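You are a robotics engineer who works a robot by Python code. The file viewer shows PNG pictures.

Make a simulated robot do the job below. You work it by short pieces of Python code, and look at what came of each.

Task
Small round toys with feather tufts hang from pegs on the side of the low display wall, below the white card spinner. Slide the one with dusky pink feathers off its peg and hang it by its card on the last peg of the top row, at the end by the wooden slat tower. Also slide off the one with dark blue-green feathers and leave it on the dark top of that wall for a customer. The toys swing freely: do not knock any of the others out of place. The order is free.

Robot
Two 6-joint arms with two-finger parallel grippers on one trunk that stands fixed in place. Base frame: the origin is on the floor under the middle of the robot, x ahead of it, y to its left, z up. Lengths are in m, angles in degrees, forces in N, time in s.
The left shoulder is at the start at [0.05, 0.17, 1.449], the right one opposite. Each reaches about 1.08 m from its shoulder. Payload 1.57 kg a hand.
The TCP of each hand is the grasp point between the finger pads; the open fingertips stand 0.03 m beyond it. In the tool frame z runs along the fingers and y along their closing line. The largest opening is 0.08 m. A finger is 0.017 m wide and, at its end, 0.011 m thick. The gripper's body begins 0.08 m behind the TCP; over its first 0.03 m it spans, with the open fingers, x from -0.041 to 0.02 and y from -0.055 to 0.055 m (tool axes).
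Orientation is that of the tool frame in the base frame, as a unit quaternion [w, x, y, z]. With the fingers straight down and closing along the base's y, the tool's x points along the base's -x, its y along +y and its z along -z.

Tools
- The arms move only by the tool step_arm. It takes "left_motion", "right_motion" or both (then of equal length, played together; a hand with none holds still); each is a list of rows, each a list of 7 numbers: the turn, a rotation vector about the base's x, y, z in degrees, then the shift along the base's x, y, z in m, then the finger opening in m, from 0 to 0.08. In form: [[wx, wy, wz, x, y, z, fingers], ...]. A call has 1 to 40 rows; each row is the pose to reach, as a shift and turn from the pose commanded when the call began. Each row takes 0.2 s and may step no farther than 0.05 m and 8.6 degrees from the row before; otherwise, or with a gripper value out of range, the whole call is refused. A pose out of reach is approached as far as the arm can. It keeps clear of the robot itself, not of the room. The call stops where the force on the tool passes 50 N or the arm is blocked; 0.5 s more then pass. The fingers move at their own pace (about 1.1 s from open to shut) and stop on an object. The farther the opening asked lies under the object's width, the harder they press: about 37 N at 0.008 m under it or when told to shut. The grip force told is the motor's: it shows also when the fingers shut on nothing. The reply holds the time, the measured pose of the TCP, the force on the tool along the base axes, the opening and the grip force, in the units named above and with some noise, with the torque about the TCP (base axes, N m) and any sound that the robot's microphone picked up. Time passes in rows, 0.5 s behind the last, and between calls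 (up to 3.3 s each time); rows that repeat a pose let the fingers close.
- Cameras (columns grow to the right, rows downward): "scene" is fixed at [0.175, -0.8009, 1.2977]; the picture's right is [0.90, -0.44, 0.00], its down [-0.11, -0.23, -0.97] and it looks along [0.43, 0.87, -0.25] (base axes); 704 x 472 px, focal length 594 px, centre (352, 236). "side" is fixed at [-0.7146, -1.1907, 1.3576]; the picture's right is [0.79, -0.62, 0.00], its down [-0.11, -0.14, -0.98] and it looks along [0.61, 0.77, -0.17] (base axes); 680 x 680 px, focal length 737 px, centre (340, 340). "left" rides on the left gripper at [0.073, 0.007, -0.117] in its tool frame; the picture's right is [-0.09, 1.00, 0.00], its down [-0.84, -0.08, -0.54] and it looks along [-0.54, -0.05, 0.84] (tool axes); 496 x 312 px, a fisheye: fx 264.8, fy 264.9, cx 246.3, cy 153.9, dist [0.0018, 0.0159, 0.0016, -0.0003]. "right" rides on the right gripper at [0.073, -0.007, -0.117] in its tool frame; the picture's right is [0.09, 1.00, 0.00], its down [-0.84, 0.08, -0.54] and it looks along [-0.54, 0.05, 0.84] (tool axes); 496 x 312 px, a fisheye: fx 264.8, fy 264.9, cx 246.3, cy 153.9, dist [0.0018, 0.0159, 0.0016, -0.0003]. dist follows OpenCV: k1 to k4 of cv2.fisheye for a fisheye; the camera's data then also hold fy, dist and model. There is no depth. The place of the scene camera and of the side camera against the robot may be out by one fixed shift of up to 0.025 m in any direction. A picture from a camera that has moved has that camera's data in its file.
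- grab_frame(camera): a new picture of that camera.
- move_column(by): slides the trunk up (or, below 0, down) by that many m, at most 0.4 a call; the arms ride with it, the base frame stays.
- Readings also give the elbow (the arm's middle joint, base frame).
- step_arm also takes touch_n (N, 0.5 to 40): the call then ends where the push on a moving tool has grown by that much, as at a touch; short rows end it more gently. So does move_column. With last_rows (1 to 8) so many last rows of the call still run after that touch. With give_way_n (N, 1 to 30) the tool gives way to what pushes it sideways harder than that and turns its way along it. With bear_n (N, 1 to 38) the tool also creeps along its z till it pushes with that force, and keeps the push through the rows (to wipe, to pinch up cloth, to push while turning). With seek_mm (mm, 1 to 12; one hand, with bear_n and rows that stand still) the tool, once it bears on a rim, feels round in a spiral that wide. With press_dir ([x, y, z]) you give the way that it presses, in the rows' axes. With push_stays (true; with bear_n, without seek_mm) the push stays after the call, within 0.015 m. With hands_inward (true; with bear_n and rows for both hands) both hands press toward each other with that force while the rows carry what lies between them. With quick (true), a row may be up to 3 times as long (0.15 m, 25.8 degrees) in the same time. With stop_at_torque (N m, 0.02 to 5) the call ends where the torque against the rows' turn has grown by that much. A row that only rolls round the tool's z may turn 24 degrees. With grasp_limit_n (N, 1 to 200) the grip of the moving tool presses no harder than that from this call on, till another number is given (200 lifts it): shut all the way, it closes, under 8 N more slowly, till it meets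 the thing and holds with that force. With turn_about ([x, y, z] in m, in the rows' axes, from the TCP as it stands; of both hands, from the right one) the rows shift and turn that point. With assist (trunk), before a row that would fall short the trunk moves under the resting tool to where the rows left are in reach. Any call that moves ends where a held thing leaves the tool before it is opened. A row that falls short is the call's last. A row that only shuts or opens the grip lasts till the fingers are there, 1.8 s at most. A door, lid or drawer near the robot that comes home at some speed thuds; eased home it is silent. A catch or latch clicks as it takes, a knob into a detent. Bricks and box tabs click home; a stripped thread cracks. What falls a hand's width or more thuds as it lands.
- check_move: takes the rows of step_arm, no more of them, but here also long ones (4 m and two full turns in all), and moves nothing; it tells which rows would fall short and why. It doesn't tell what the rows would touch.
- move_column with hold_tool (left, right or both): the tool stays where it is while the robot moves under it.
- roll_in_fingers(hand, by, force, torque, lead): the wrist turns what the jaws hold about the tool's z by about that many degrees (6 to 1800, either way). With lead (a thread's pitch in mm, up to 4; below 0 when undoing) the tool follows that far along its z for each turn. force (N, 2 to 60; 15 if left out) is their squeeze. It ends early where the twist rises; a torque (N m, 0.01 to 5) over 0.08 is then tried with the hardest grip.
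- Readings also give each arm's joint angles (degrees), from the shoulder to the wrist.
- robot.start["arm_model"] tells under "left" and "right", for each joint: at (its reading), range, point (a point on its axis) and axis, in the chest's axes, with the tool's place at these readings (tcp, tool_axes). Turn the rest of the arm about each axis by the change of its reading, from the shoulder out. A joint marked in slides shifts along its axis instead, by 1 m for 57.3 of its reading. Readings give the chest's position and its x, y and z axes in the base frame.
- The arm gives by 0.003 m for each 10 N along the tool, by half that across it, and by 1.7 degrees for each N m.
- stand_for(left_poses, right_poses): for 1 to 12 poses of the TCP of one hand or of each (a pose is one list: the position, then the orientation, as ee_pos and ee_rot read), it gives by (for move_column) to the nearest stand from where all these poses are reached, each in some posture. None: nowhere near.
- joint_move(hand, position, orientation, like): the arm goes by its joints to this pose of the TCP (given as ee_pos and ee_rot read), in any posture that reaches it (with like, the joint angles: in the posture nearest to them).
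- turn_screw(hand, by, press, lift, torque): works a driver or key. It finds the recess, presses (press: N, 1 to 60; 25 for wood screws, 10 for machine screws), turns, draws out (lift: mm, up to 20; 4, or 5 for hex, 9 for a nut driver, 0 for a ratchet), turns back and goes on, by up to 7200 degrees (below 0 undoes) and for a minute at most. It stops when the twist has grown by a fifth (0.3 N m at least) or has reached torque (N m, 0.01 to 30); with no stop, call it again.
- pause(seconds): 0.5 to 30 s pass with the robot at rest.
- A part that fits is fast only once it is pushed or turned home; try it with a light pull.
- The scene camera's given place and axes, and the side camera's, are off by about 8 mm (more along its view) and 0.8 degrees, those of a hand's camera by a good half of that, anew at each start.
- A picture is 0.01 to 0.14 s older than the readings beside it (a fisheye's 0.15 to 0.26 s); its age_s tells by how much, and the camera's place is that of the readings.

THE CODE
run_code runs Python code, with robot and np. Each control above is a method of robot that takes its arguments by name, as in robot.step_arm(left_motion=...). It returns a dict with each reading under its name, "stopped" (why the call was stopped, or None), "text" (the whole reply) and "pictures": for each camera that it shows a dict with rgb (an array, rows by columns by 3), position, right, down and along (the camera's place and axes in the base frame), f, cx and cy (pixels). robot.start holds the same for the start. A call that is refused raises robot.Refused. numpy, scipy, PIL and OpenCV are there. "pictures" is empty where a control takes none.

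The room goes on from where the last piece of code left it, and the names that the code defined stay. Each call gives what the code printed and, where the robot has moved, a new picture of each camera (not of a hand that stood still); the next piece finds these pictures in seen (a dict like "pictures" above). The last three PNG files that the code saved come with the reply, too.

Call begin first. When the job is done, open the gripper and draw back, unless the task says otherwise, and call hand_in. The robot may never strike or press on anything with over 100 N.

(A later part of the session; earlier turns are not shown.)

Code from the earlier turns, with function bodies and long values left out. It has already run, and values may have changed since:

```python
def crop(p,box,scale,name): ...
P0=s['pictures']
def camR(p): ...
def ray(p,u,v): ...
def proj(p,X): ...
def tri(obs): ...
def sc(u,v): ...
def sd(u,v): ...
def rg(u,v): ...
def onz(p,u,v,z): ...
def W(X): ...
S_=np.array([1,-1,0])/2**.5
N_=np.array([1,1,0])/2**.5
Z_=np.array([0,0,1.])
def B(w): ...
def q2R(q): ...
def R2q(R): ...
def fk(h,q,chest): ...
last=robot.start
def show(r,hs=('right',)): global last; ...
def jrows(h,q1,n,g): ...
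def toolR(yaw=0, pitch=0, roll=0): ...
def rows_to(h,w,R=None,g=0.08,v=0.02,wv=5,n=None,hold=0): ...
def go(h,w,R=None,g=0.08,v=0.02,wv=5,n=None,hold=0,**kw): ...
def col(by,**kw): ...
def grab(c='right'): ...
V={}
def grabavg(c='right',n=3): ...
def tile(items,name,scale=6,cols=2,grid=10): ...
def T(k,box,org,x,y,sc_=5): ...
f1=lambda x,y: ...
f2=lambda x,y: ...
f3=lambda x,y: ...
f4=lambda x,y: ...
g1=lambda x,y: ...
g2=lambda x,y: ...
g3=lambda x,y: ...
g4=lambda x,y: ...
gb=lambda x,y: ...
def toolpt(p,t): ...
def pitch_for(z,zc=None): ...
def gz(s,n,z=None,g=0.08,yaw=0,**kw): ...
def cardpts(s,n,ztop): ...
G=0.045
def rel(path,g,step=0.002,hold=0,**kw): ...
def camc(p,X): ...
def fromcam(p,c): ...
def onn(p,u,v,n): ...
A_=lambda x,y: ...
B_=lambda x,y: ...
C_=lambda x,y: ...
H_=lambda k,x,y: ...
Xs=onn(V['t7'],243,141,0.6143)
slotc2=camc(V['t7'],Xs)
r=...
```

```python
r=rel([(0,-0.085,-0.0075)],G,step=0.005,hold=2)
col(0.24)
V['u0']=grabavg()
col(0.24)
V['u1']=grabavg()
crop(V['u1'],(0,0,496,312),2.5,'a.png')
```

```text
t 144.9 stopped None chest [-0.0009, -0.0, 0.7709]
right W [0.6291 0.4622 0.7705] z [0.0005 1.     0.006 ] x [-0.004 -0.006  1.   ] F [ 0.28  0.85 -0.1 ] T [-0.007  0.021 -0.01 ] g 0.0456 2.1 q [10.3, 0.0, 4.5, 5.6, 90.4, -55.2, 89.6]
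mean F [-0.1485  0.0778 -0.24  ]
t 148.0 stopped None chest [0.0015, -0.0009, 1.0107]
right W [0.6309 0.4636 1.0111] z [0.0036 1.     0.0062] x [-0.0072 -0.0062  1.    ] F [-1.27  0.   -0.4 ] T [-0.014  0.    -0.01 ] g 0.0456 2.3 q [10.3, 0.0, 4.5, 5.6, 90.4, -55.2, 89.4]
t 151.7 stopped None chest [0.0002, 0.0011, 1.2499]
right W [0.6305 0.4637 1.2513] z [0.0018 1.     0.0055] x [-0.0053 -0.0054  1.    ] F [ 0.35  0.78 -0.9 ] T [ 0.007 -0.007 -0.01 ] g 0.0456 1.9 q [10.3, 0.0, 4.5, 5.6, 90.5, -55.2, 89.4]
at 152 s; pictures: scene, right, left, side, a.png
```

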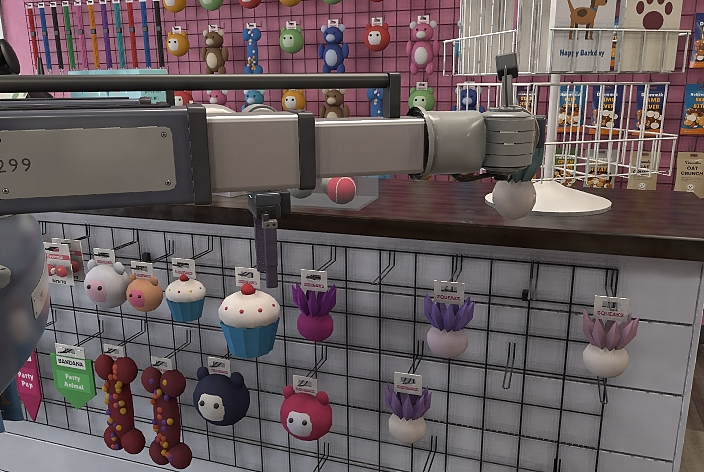

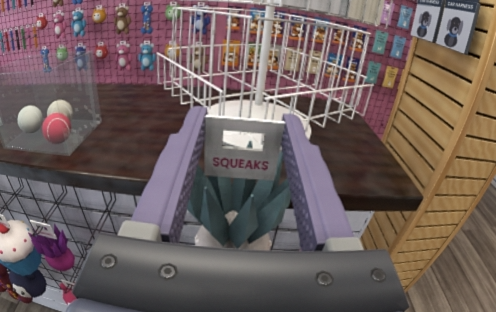

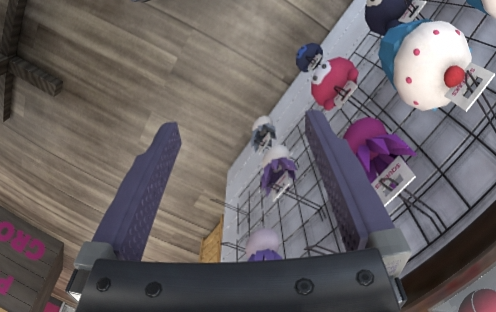

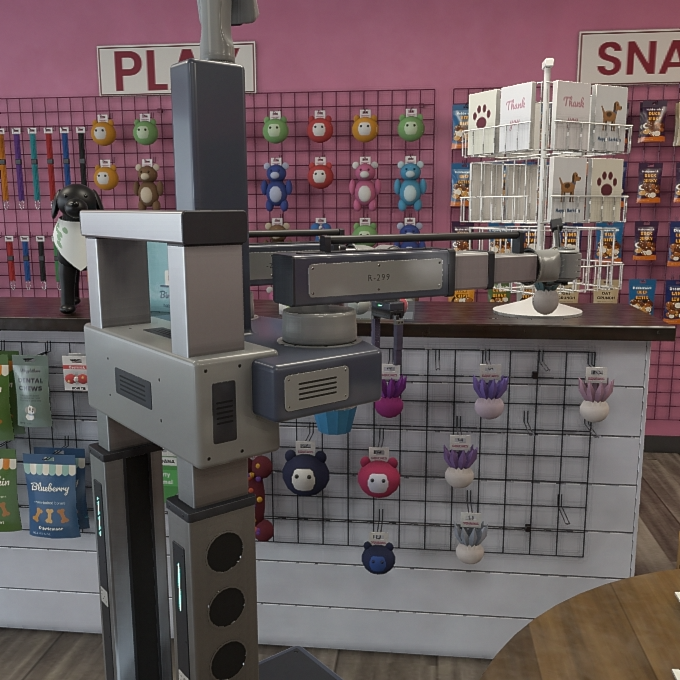

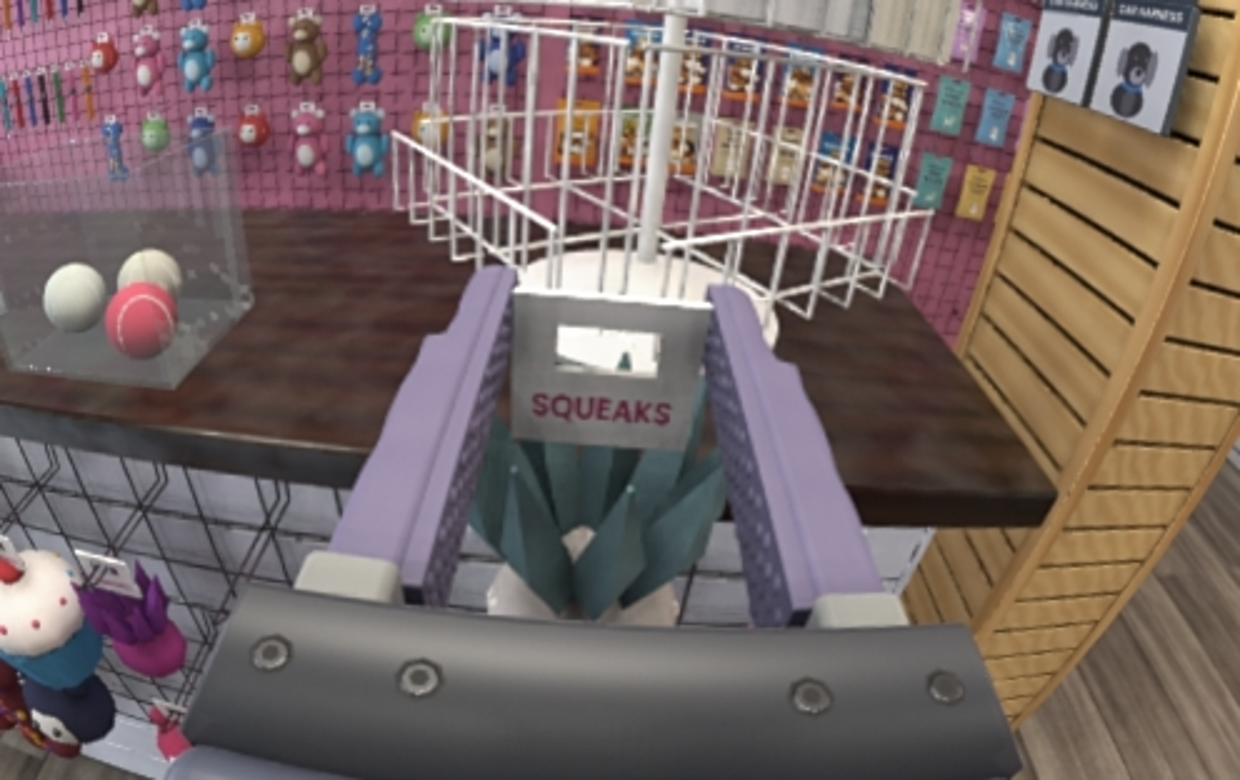

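```python
L=jrows('left',[1,0,0.3,0.5,0,-90,0],8,0.08)
c=robot.check_move(left_motion=L)['text']; print(c)
if c.startswith('every'):
    r=robot.step_arm(left_motion=L); show(r,('left',))
gz(0.46,0.62,g=G,yaw=-15,v=0.012)
V['u2']=grabavg()
crop(V['u2'],(0,0,496,312),2.5,'a.png')
```

```text
every row is in reach
t 154.7 stopped None chest [0.0001, 0.0012, 1.2498]
left W [0.2044 0.4554 1.0299] z [ 0.0014  0.0014 -1.    ] x [-0.6957 -0.7183 -0.002 ] F [-0.28 -0.71  0.2 ] T [-0.049  0.007  0.01 ] g 0.0801 0.1 q [1.1, 0.0, 0.2, 0.7, 0.0, -89.9, -0.2]
t 160.9 stopped None chest [0.0002, 0.0016, 1.2498]
right W [0.4601 0.6196 1.2482] z [-0.2543  0.9671 -0.0014] x [-0.0027  0.0007  1.    ] F [ 0.28 -0.71 -0.3 ] T [-0.021 -0.007  0.   ] g 0.0456 2.7 q [-8.8, 0.0, 5.5, 6.5, 90.0, -50.9, 89.9]
at 161 s; pictures: scene, right, left, side, a.png
```

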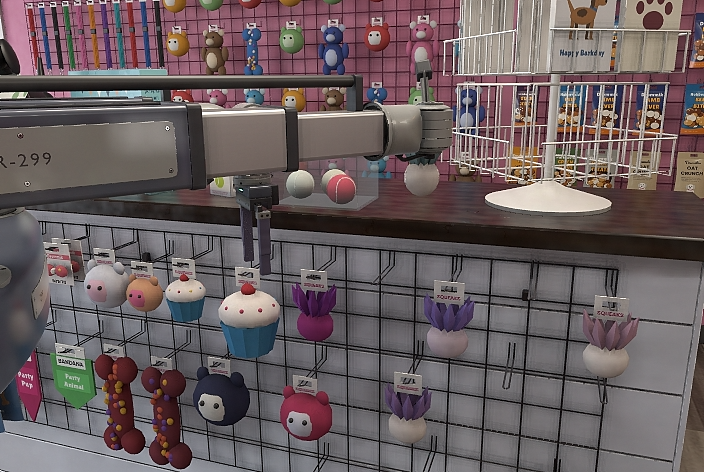

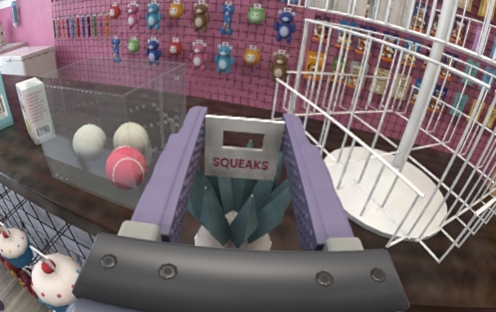

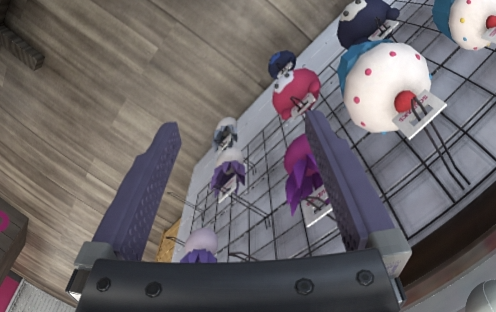

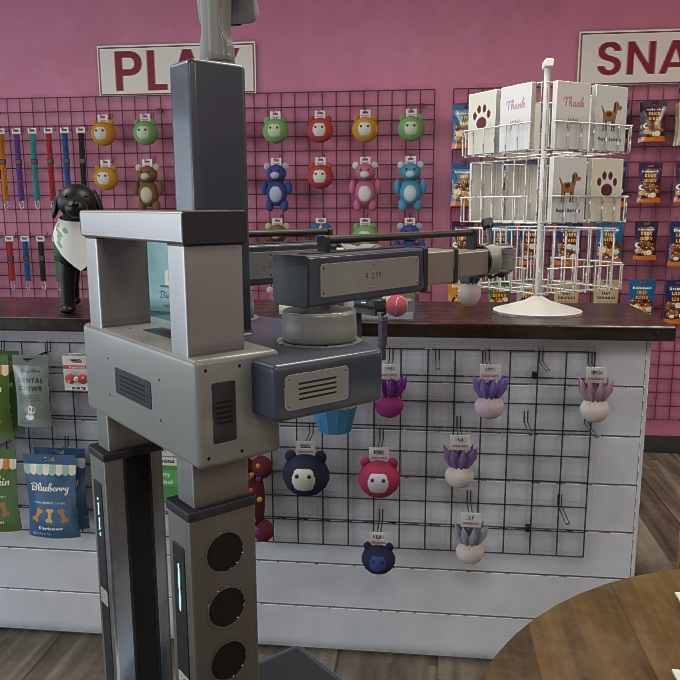

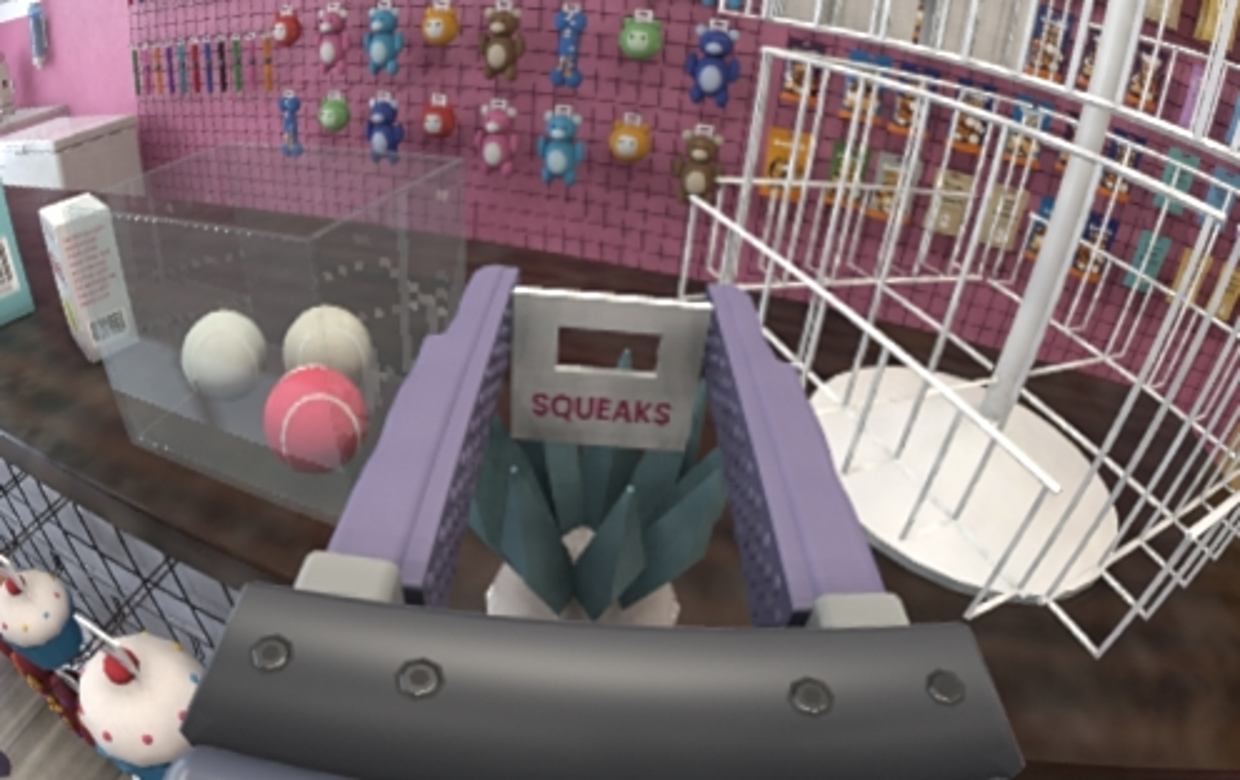

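```python
U1=lambda x,y:(V['u1'],x/2.5-.5,y/2.5-.5); U2=lambda x,y:(V['u2'],x/2.5-.5,y/2.5-.5)
for k,o in {'basket far-left top':[A_(341,97),B_(112,378),U1(392,133),U2(692,198)],'basket near-left top':[A_(442,160),U1(555,228),U2(1057,489)],
 'basket near-left bottom':[A_(445,288),C_(478,505),U2(968,615)],'basket upper far':[U1(432,20),U2(765,50)],'basket upper near':[U1(628,42),U2(1225,215)],
 'box back right top':[U1(228,126),U2(463,158)],'box front left bottom':[U1(8,368),U2(135,441)],'box front right bottom':[U1(175,388),A_(97,367),(P0['scene'],355,211)],'box back right':[A_(195,287),B_(42,545),C_(1033,214),U1(251,300)]}.items():
    X,e=tri(o); print(k,W(X),e)
print(W(onz(*U2(310,238),1.215)))
```

```text
basket far-left top [0.4367 0.9211 1.2044] [0.9, 2.9, 2.1, 1.0]
basket near-left top [0.6027 0.6803 1.2052] [0.9, 1.2, 0.4]
basket near-left bottom [0.5984 0.7114 1.119 ] [7.7, 13.6, 17.6]
basket upper far [0.4669 0.9303 1.3061] [0.3, 0.3]
basket upper near [0.6312 0.6983 1.3065] [0.1, 0.1]
box back right top [0.3078 0.8507 1.2273] [0.2, 0.2]
box front left bottom [0.1149 0.7068 1.0608] [1.2, 1.2]
box front right bottom [0.2953 0.7289 1.0399] [4.0, 7.8, 11.8]
box back right [0.3114 0.8513 1.0621] [2.2, 4.5, 2.5, 3.0]
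[0.2865 0.7331 1.215 ]
at 161 s; pictures: none, as the robot has not moved
```

```python
gz(0.42,0.755,g=G,yaw=-15,v=0.01)
V['u3']=grabavg()
gz(0.404,0.812,g=G,yaw=-15,v=0.008,touch_n=3)
col(-0.04,touch_n=3)
r=robot.pause(seconds=2); print(W(r['right_mean force']))
V['u4']=grabavg()
sc_=grab('scene'); sd_=grab('side')
tile([(sc_,(330,90,490,230)),(sd_,(380,220,540,360))],'a.png',4,cols=2,grid=20)
```

```text
t 166.1 stopped None chest [-0.0, -0.0, 1.2492]
right W [0.4192 0.7558 1.2493] z [-0.2653  0.9642  0.0032] x [ 0.0006 -0.0031  1.    ] F [-0.21  0.78 -0.3 ] T [-0.014 -0.028 -0.01 ] g 0.0456 3.0 q [-17.9, 0.0, 8.2, 9.2, 90.3, -42.3, 89.7]
t 169.9 stopped None chest [-0.0, 0.0001, 1.2492]
right W [0.4025 0.8115 1.2506] z [-0.2567  0.9665  0.0025] x [-0.0007 -0.0027  1.    ] F [ 0.42  0.42 -1.  ] T [ 0.    0.   -0.02] g 0.0456 2.2 q [-21.0, 0.0, 9.5, 10.5, 90.3, -38.8, 89.7]
t 173.1 stopped None chest [0.0016, -0.001, 1.2112]
right W [0.4023 0.8115 1.209 ] z [-0.2543  0.9671  0.0025] x [-0.0007 -0.0027  1.    ] F [ 0.    0.57 -0.2 ] T [-0.007 -0.021 -0.01 ] g 0.0456 2.6 q [-21.0, 0.0, 9.5, 10.4, 90.2, -38.8, 89.8]
[-0.1838  0.0566 -0.58  ]
at 176 s; pictures: scene, right, left, side, a.png
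```

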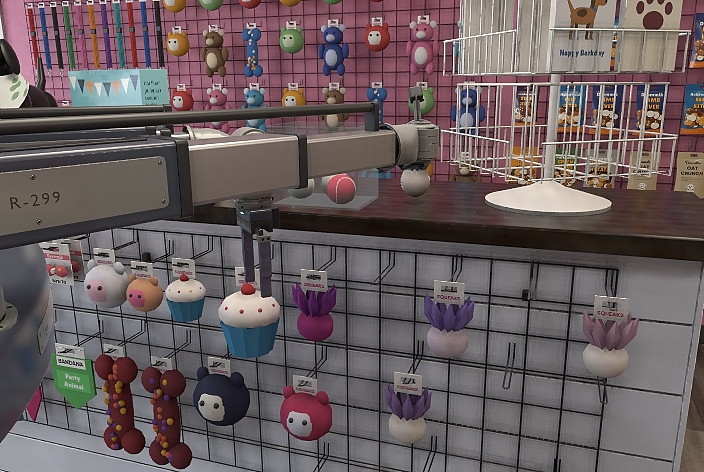

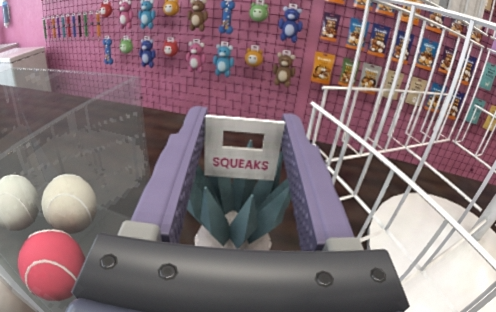

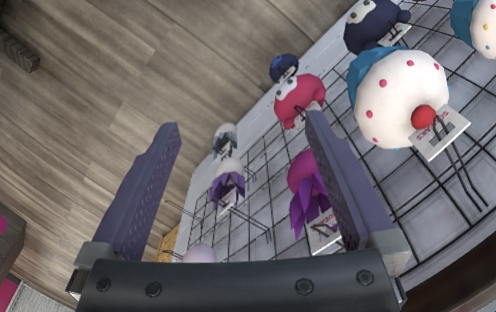

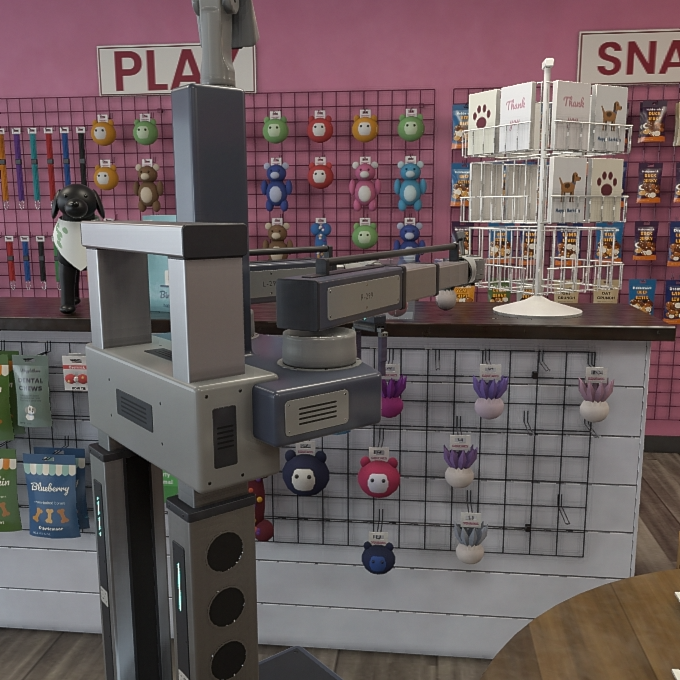

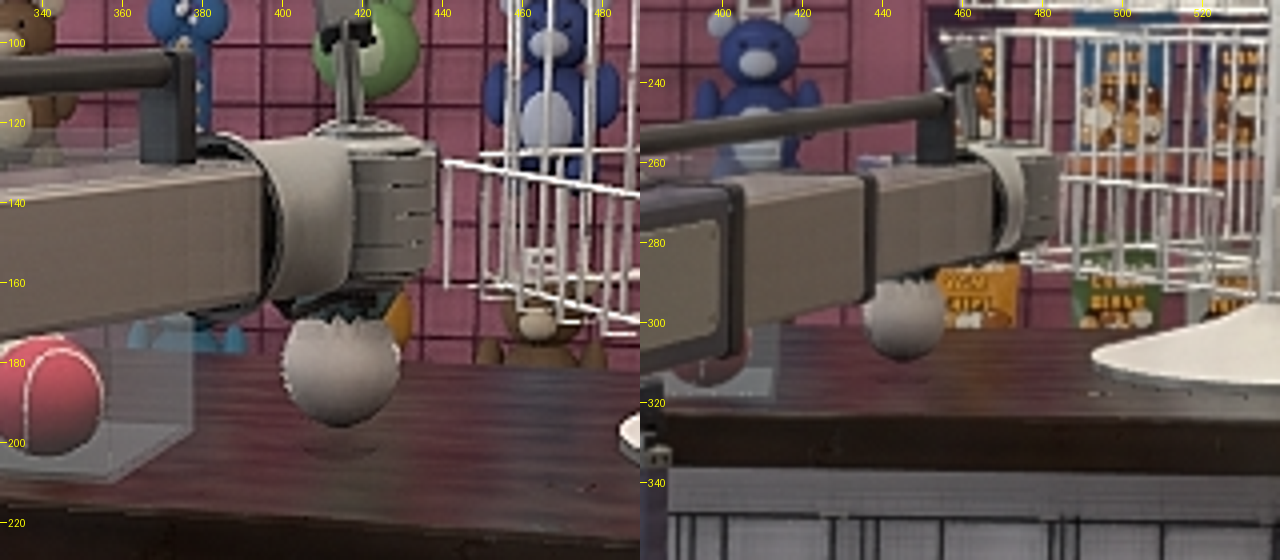

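```python
def mf(t=1.5):
    r=robot.pause(seconds=t); globals()['last']=r; return W(r['right_mean force'])
for i in range(10):
    r=robot.move_column(by=-0.003); f=mf()
    print(W(last['right_ee_pos']),last['chest position'][2],f)
    if f[2]>-0.25: break
V['u5']=grabavg()
sc_=grab('scene'); sd_=grab('side')
tile([(sc_,(330,90,490,230)),(sd_,(380,220,540,360))],'a.png',4,cols=2,grid=20)
```

```text
[0.4051 0.8121 1.2083] 1.2059 [ 0.     -0.0566 -0.57  ]
[0.4039 0.8113 1.2041] 1.2054 [ 0.1061 -0.0495 -0.69  ]
[0.4054 0.8118 1.2013] 1.2006 [ 0.0212 -0.0919 -0.62  ]
[0.4035 0.8105 1.1974] 1.198 [ 0.0424 -0.0424 -0.48  ]
[0.4043 0.8095 1.1971] 1.1948 [0.2475 0.0071 4.33  ]
at 187 s; pictures: scene, right, left, side, a.png
```

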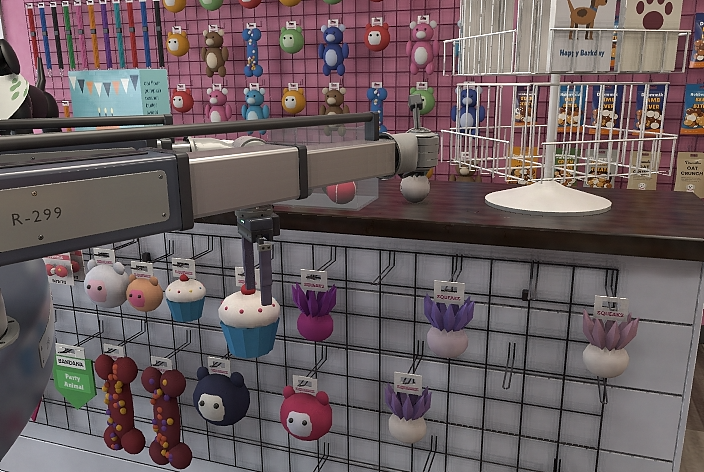

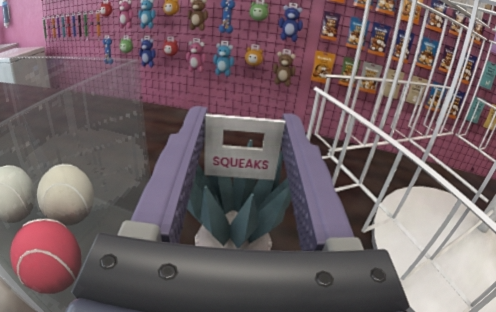

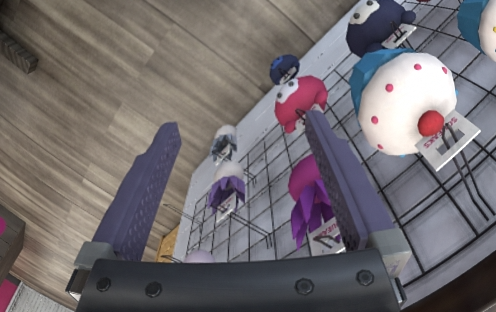

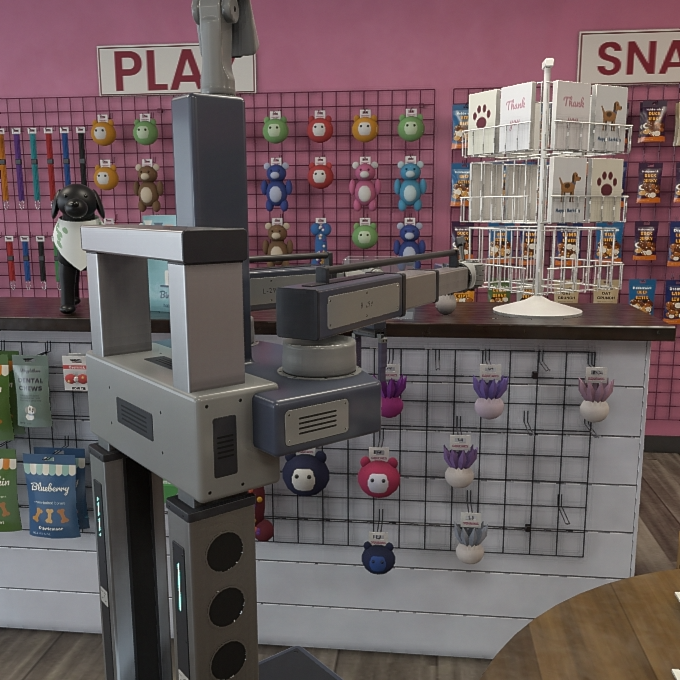

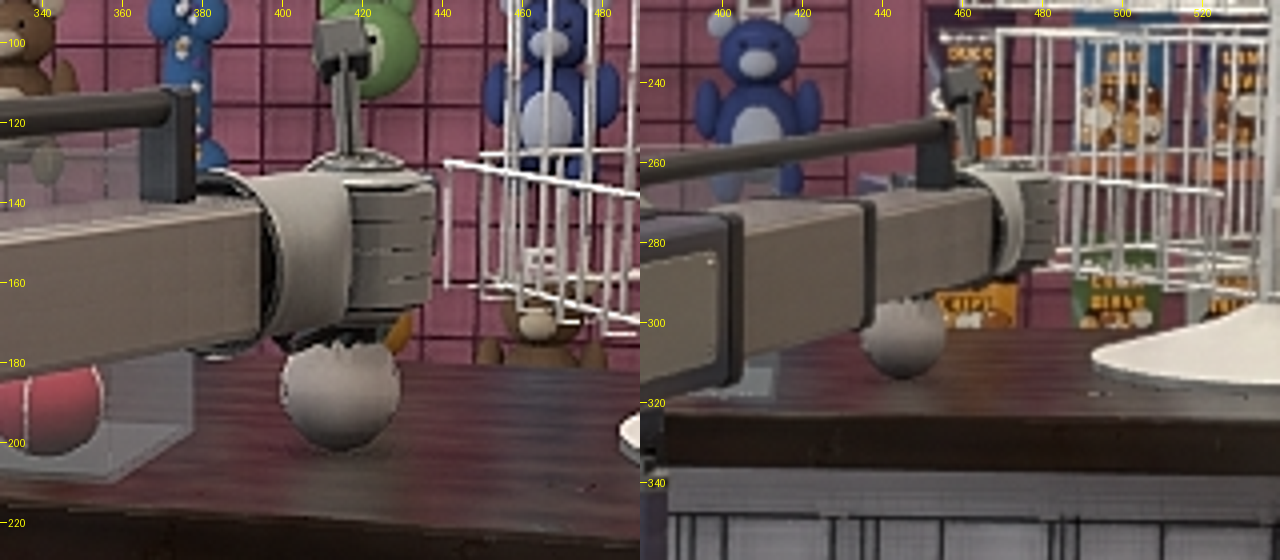

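```python
yw=np.radians(-15); D=S_*np.sin(yw)+N_*np.cos(yw); Sd=np.cross(D,Z_)
a_,c_,L_=0.038,0.031,0.108
def hh(t): return np.sqrt(a_**2*np.sin(t)**2+c_**2*np.cos(t)**2)
def arc(th):
    t=np.radians(th); tt=np.linspace(0,t,50)
    return -(np.trapezoid(hh(tt),tt)+L_*np.sin(t)), hh(t)+L_*np.cos(t)-(c_+L_)
st={'x':0.,'z':0.}   # commanded grip-point offset from the present pose
def tcp_of(x,z):
    ph=np.arcsin(-z/0.237); tz=D*np.cos(ph)-Z_*np.sin(ph)
    return ph, D*x+Z_*z-0.017*tz
def gpath(pts_,g=None,hold=3,**kw):
    g=G if g is None else g
    ph0,p0=tcp_of(st['x'],st['z']); rows=[]
    for x,z in pts_:
        ph,p=tcp_of(x,z); rows.append([float(v) for v in list(-Sd*np.degrees(ph-ph0))+list(p-p0)+[g]])
    rows+=[rows[-1]]*hold
    c=robot.check_move(right_motion=rows)['text']
    if not c.startswith('every'): print(c); raise RuntimeError('reach')
    r=robot.step_arm(right_motion=rows,**kw); show(r)
    if r['stopped'] is None: st['x'],st['z']=pts_[-1]
    print('mean F',mf(1.5),st)
    return r
def arcpts(t0,t1,n,off=0.002):
    o=[]
    for th in np.linspace(t0,t1,n+1)[1:]:
        x,z=arc(th); o.append((x,min(0,z+off)))
    return o
print([np.round(arc(t),4) for t in (10,15,20,30,45,60,75,84)])
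r=gpath(arcpts(0,18,18))
V['l1']=grabavg(); sc_=grab('scene')
tile([(V['l1'],(160,90,330,250)),(sc_,(330,90,490,230))],'a.png',4,cols=2,grid=20)
```

```text
[array([-0.0242, -0.0014]), array([-0.0361, -0.0032]), array([-0.0479, -0.0056]), array([-0.0706, -0.0126]), array([-0.1018, -0.028 ]), array([-0.1283, -0.0486]), array([-0.1487, -0.0735]), array([-0.1578, -0.0898])]
t 191.7 stopped None chest [0.0006, 0.0009, 1.1948]
right W [0.4149 0.7697 1.1933] z [-0.2543  0.9671 -0.0088] x [-0.0005  0.0089  1.    ] F [0.78 0.64 2.4 ] T [0.071 0.057 0.02 ] g 0.0456 2.3 q [-18.7, 0.0, 8.5, 9.5, 89.4, -41.1, 90.6]
mean F [-0.2475 -0.2475  1.33  ] {'x': np.float64(-0.04319116779312218), 'z': np.float64(-0.002550704483046397)}
at 194 s; pictures: scene, right, side, a.png
```

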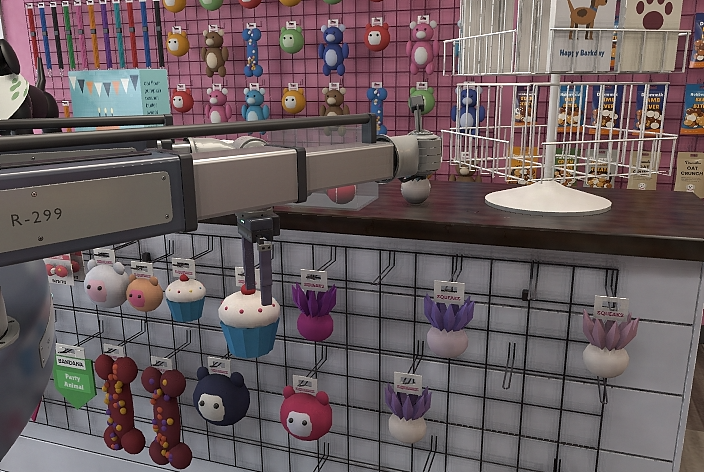

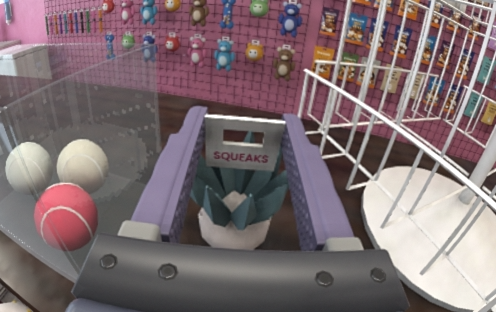

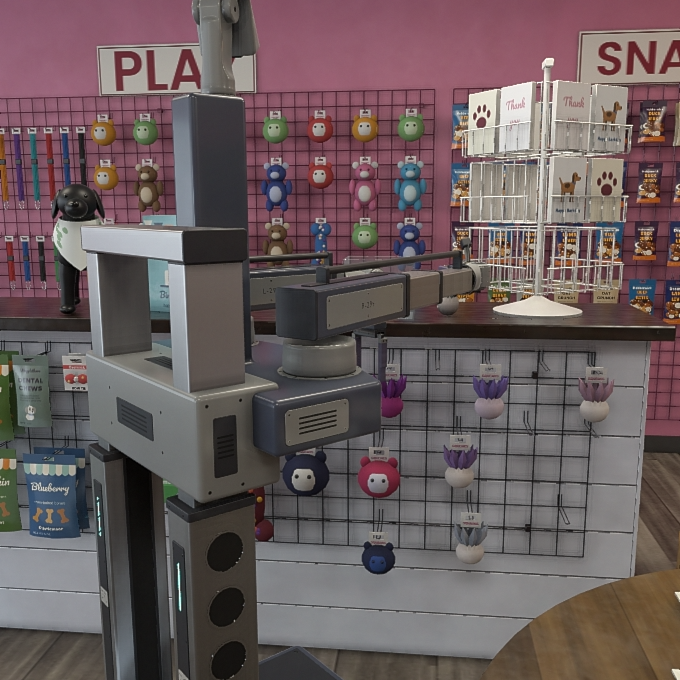

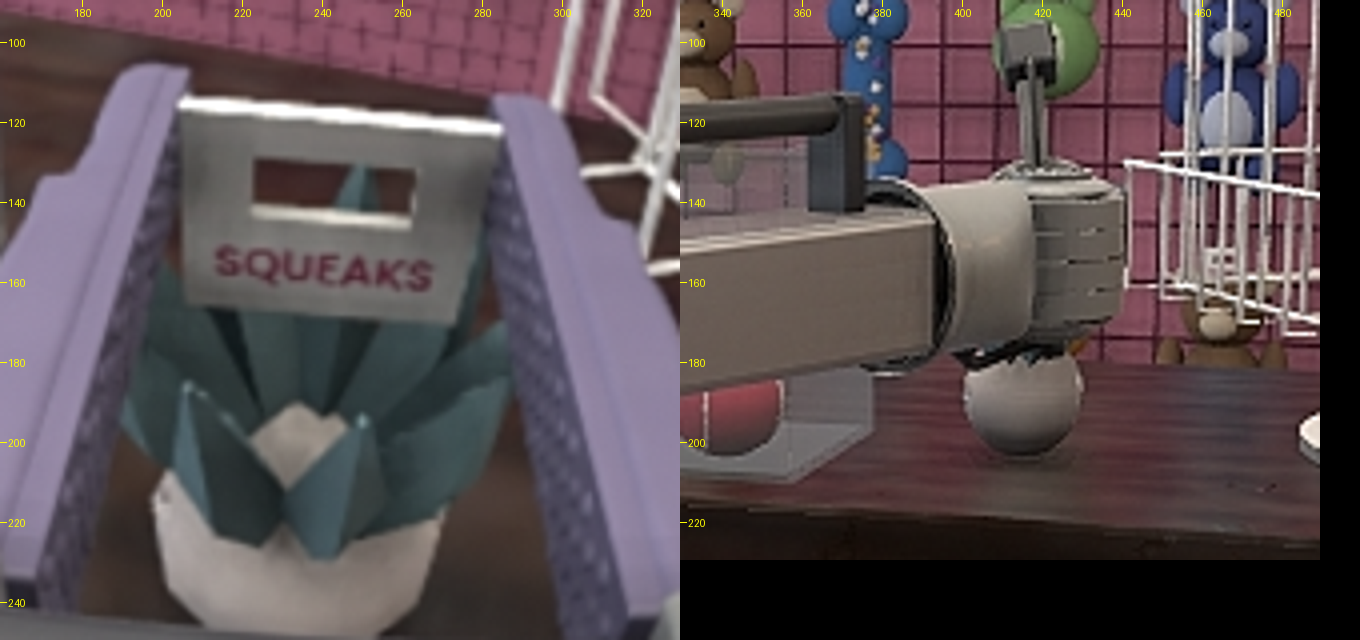

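```python
r=gpath(arcpts(18,30,14,0.0023),touch_n=3)
if r['stopped'] is None and W(last['right_mean force'])[2]<2.5:
    r=gpath(arcpts(30,42,14,0.0026),touch_n=3)
V['l2']=grabavg(); sc_=grab('scene')
tile([(V['l2'],(160,90,330,250)),(sc_,(330,90,490,230))],'a.png',4,cols=2,grid=20)
```

```text
t 196.1 stopped stopped in row 10 (right hand): the force on the tool changed by as much as was asked; the commanded pose now lies on the row's line, as far along as the tool got chest [0.0004, 0.0007, 1.1949]
right W [0.4195 0.7538 1.1897] z [-0.2542  0.9669 -0.0242] x [-0.0085  0.0228  0.9997] F [ 0.35 -0.35  2.4 ] T [ 0.014 -0.014  0.   ] g 0.0456 2.0 q [-17.9, 0.0, 8.2, 9.2, 88.0, -41.9, 91.4]
mean F [ 0.4031 -0.6435  2.51  ] {'x': np.float64(-0.04319116779312218), 'z': np.float64(-0.002550704483046397)}
at 198 s; pictures: scene, right, side, a.png
```

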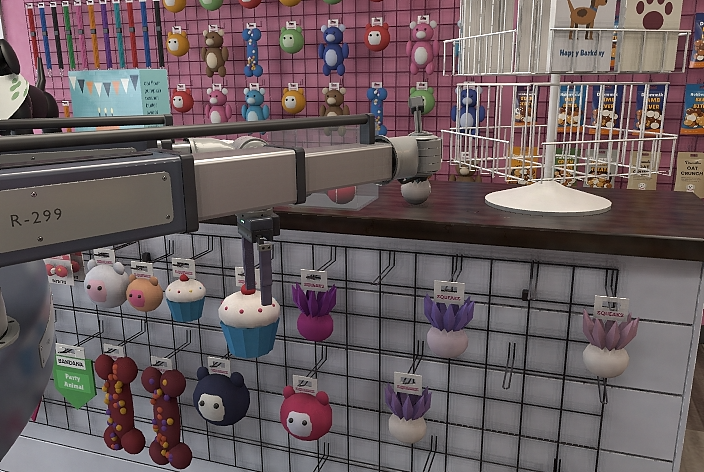

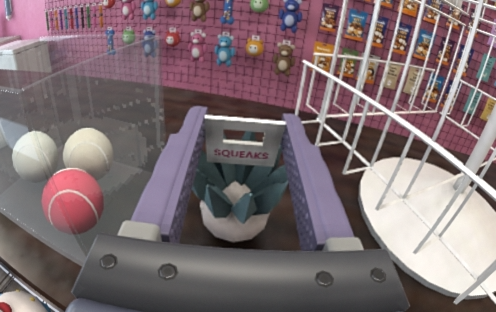

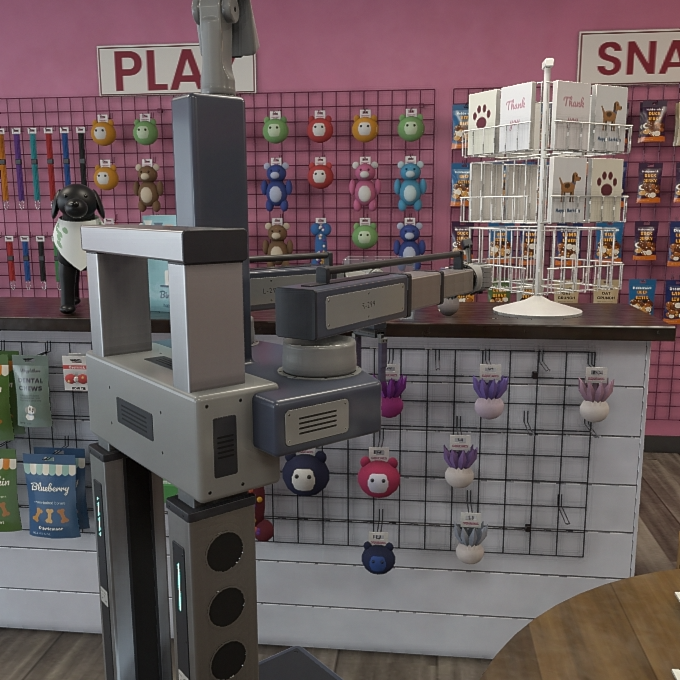

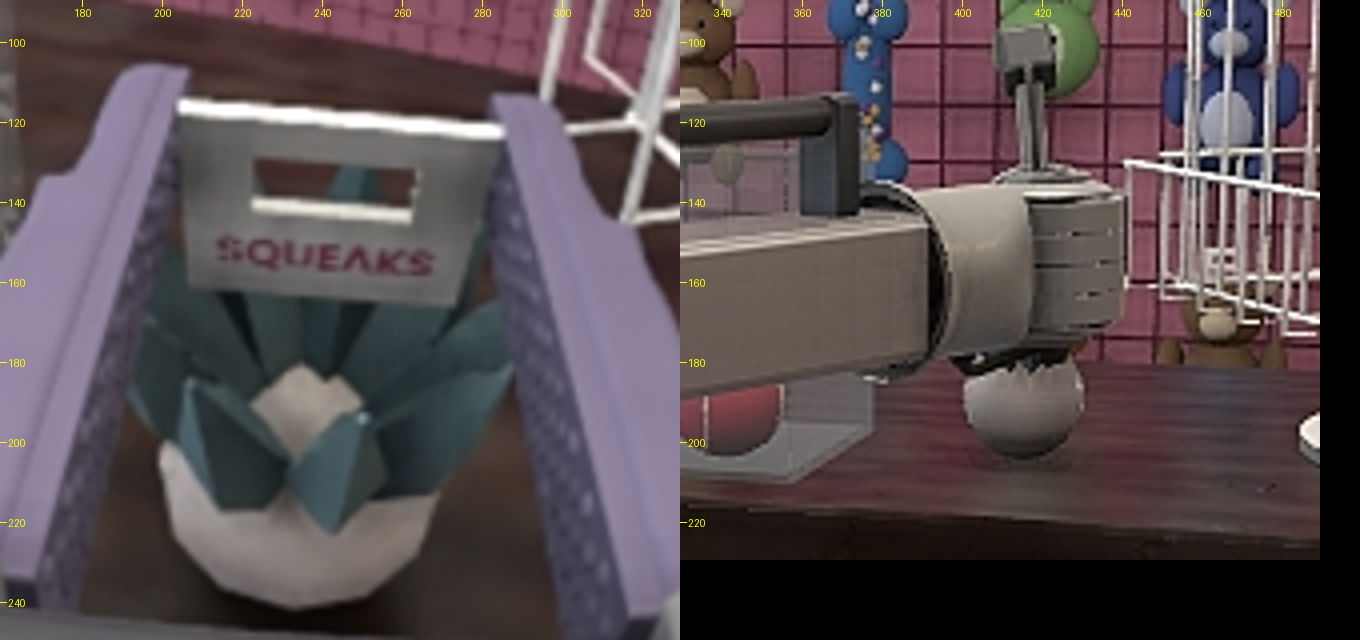

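```python
st['x'],st['z']=-0.059,-0.0059
th=25.; off=st['z']-arc(th)[1]; Fz=2.5
def quiet(f,*a,**k):
    import io,contextlib
    with contextlib.redirect_stdout(io.StringIO()): return f(*a,**k)
def steps(th_to,dth=3):
    global th,off,Fz
    while th<th_to-0.1:
        off1=off+np.clip(0.0005*(Fz-0.3),-0.0005,0.002)+0.0002
        P=[]
        for a in np.linspace(0,1,6)[1:]:
            x,z=arc(th+dth*a); P.append((x,z+off+(off1-off)*min(1,2*a)))
        r=quiet(gpath,P,hold=1); F=W(last['right_mean force']); Fz=F[2]; th+=dth; off=off1
        print(th,round(off,4),W(last['right_ee_pos']),F,last['right_grip_width'],last['right_grip_force'],r['stopped'])
        if r['stopped'] or Fz>4: break
steps(46)
V['l3']=grabavg(); sc_=grab('scene')
tile([(V['l3'],(160,70,330,230)),(sc_,(330,90,490,230))],'a.png',4,cols=2,grid=20)
```

```text
28.0 0.0042 [0.4209 0.7479 1.1886] [ 0.1414 -0.2546  1.11  ] 0.0456 3.2 None
31.0 0.0048 [0.4233 0.7423 1.186 ] [ 0.2051 -0.502   1.28  ] 0.0455 2.3 None
34.0 0.0055 [0.4248 0.7356 1.185 ] [ 0.1202 -0.5162  1.8   ] 0.0455 3.0 None
37.0 0.0064 [0.4261 0.7303 1.1825] [ 0.1909 -0.0919  0.66  ] 0.0455 2.9 None
40.0 0.0068 [0.4273 0.7237 1.1809] [-0.2899 -0.3041  0.6   ] 0.0455 2.7 None
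43.0 0.0071 [0.4292 0.7179 1.178 ] [ 0.198 -0.396  1.27 ] 0.0455 2.2 None
46.0 0.0078 [0.4304 0.713  1.1739] [-0.1697 -0.3111  0.94  ] 0.0455 2.2 None
at 220 s; pictures: scene, right, side, a.png
```

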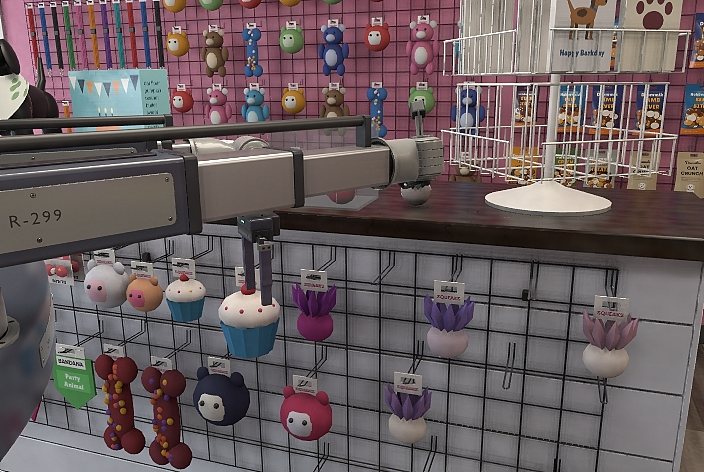

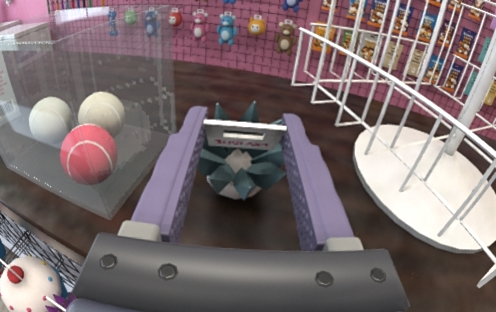

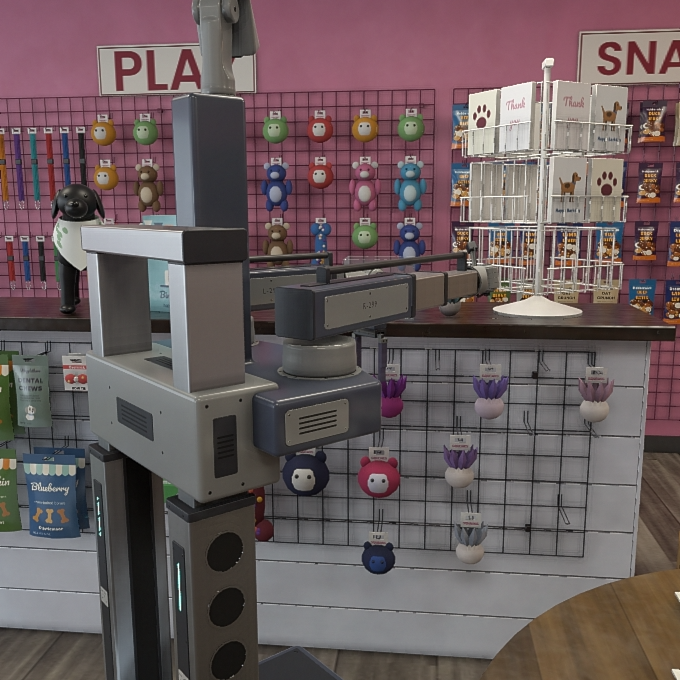

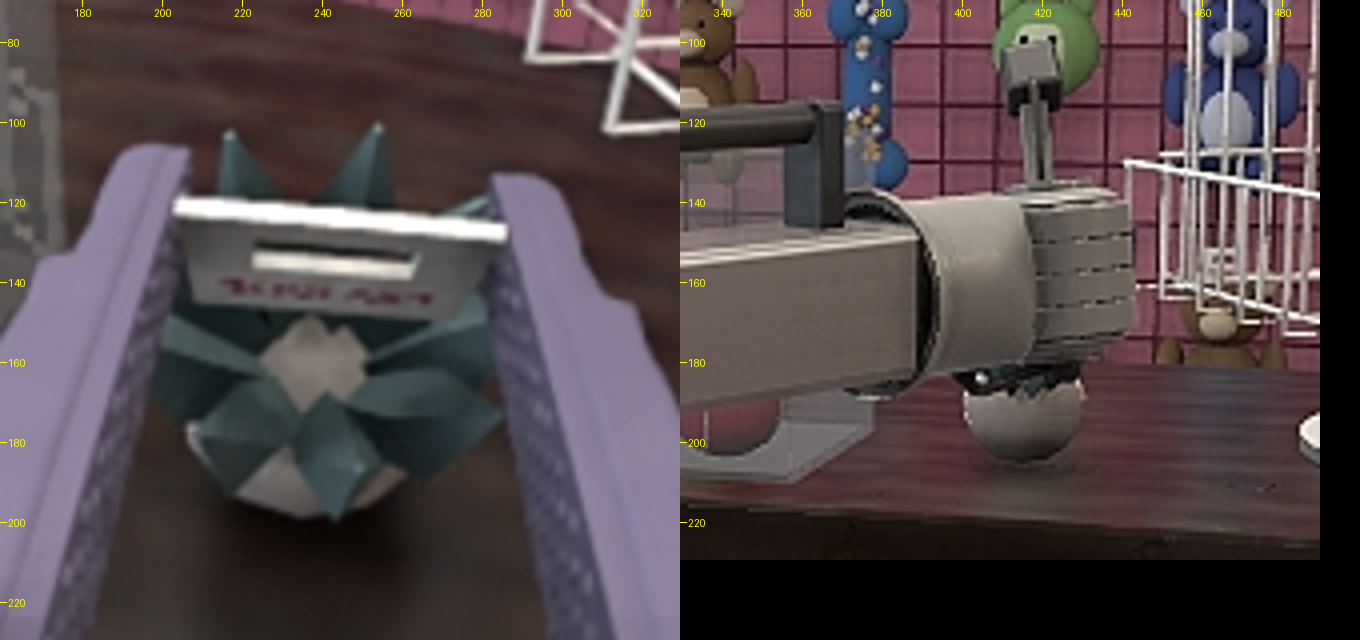

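```python
steps(64)
V['l4']=grabavg(); sc_=grab('scene')
tile([(V['l4'],(160,50,330,210)),(sc_,(330,90,490,230))],'a.png',4,cols=2,grid=20)
```

```text
49.0 0.0083 [0.4332 0.7067 1.1698] [-0.0849 -0.3394  0.88  ] 0.0455 2.7 None
52.0 0.0088 [0.4336 0.703  1.1685] [ 0.1273 -0.3394  0.79  ] 0.0455 2.1 None
55.0 0.0093 [0.4347 0.6977 1.1648] [ 0.2687 -0.7495  1.12  ] 0.0455 2.6 None
58.0 0.0099 [0.4361 0.6914 1.1615] [-0.3394 -0.4525  0.63  ] 0.0457 1.8 None
61.0 0.0102 [0.4365 0.6865 1.1565] [-0.1131  0.1131  0.16  ] 0.0457 2.4 None
64.0 0.0104 [0.4383 0.6815 1.1531] [-0.198  -0.5515  1.11  ] 0.0454 2.4 None
at 237 s; pictures: scene, right, side, a.png
```

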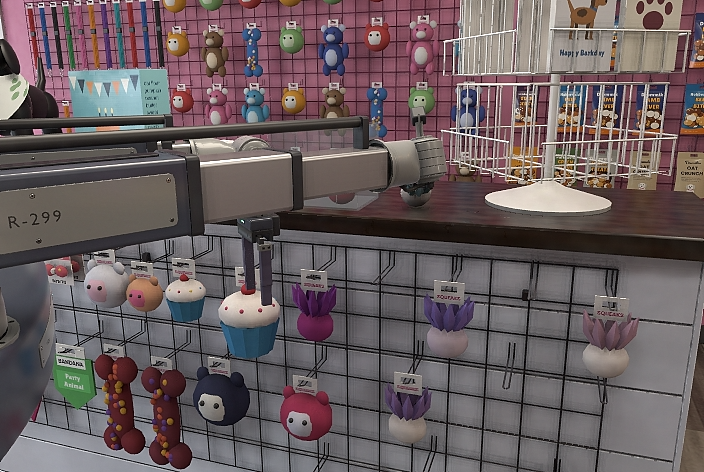

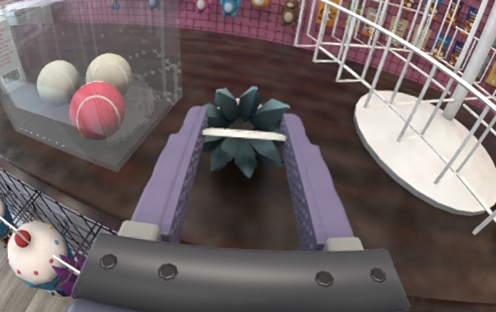

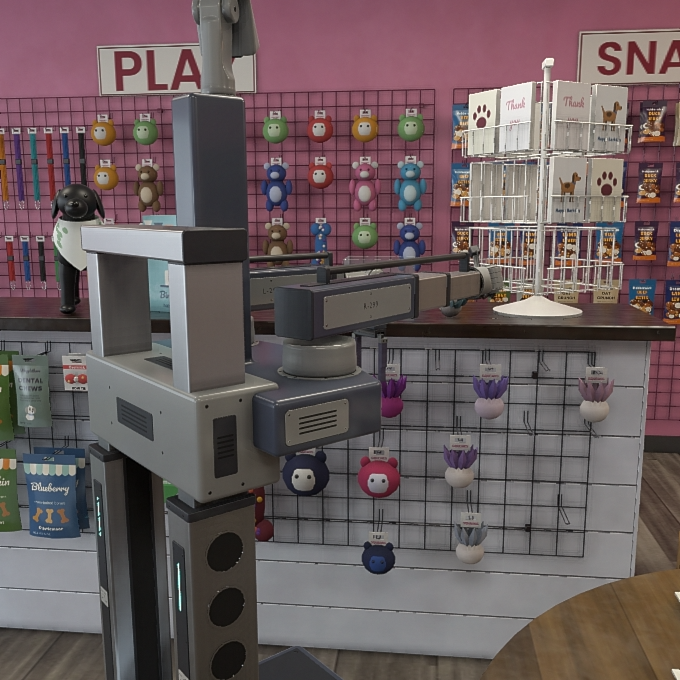

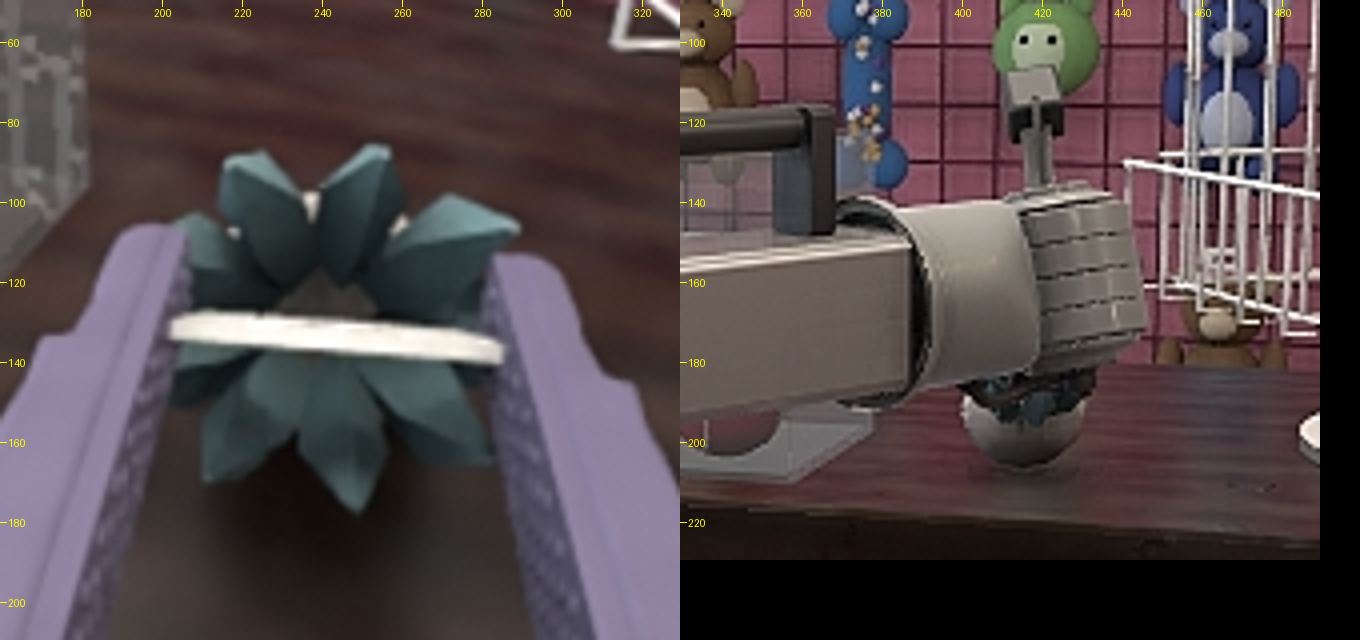

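```python
x0,z0=st['x'],st['z']
r=gpath([(x0,z0+0.001*i) for i in range(1,6)],hold=2)
V['l5']=grabavg()
x0,z0=st['x'],st['z']
r=gpath([(x0+0.0025*i,z0) for i in range(1,31)],hold=2,touch_n=3)
V['l6']=grabavg(); sc_=grab('scene')
tile([(V['l5'],(160,50,330,210)),(V['l6'],(160,50,330,210))],'a.png',4,cols=2,grid=20)
```

```text
t 238.8 stopped None chest [0.0007, 0.0008, 1.1948]
right W [0.4393 0.6822 1.1574] z [-0.2534  0.9514 -0.1748] x [-0.0435  0.1693  0.9846] F [-0.28 -0.14  0.4 ] T [-0.049 -0.007 -0.01 ] g 0.0454 2.2 q [-13.6, 0.0, 6.8, 7.7, 76.2, -47.2, 99.5]
mean F [-0.0424 -0.2121 -0.66  ] {'x': np.float64(-0.1343499858273075), 'z': np.float64(-0.0395202278912135)}
t 247.4 stopped None chest [0.0008, 0.001, 1.1948]
right W [0.4181 0.7558 1.1586] z [-0.2547  0.9517 -0.1717] x [-0.043   0.1662  0.9852] F [ 0.99  0.42 -1.2 ] T [-0.028  0.     0.   ] g 0.0454 1.6 q [-18.1, 0.0, 8.3, 9.2, 75.4, -42.8, 100.9]
mean F [-0.1202  0.0212 -0.65  ] {'x': np.float64(-0.05934998582730751), 'z': np.float64(-0.0395202278912135)}
at 249 s; pictures: scene, right, side, a.png
```

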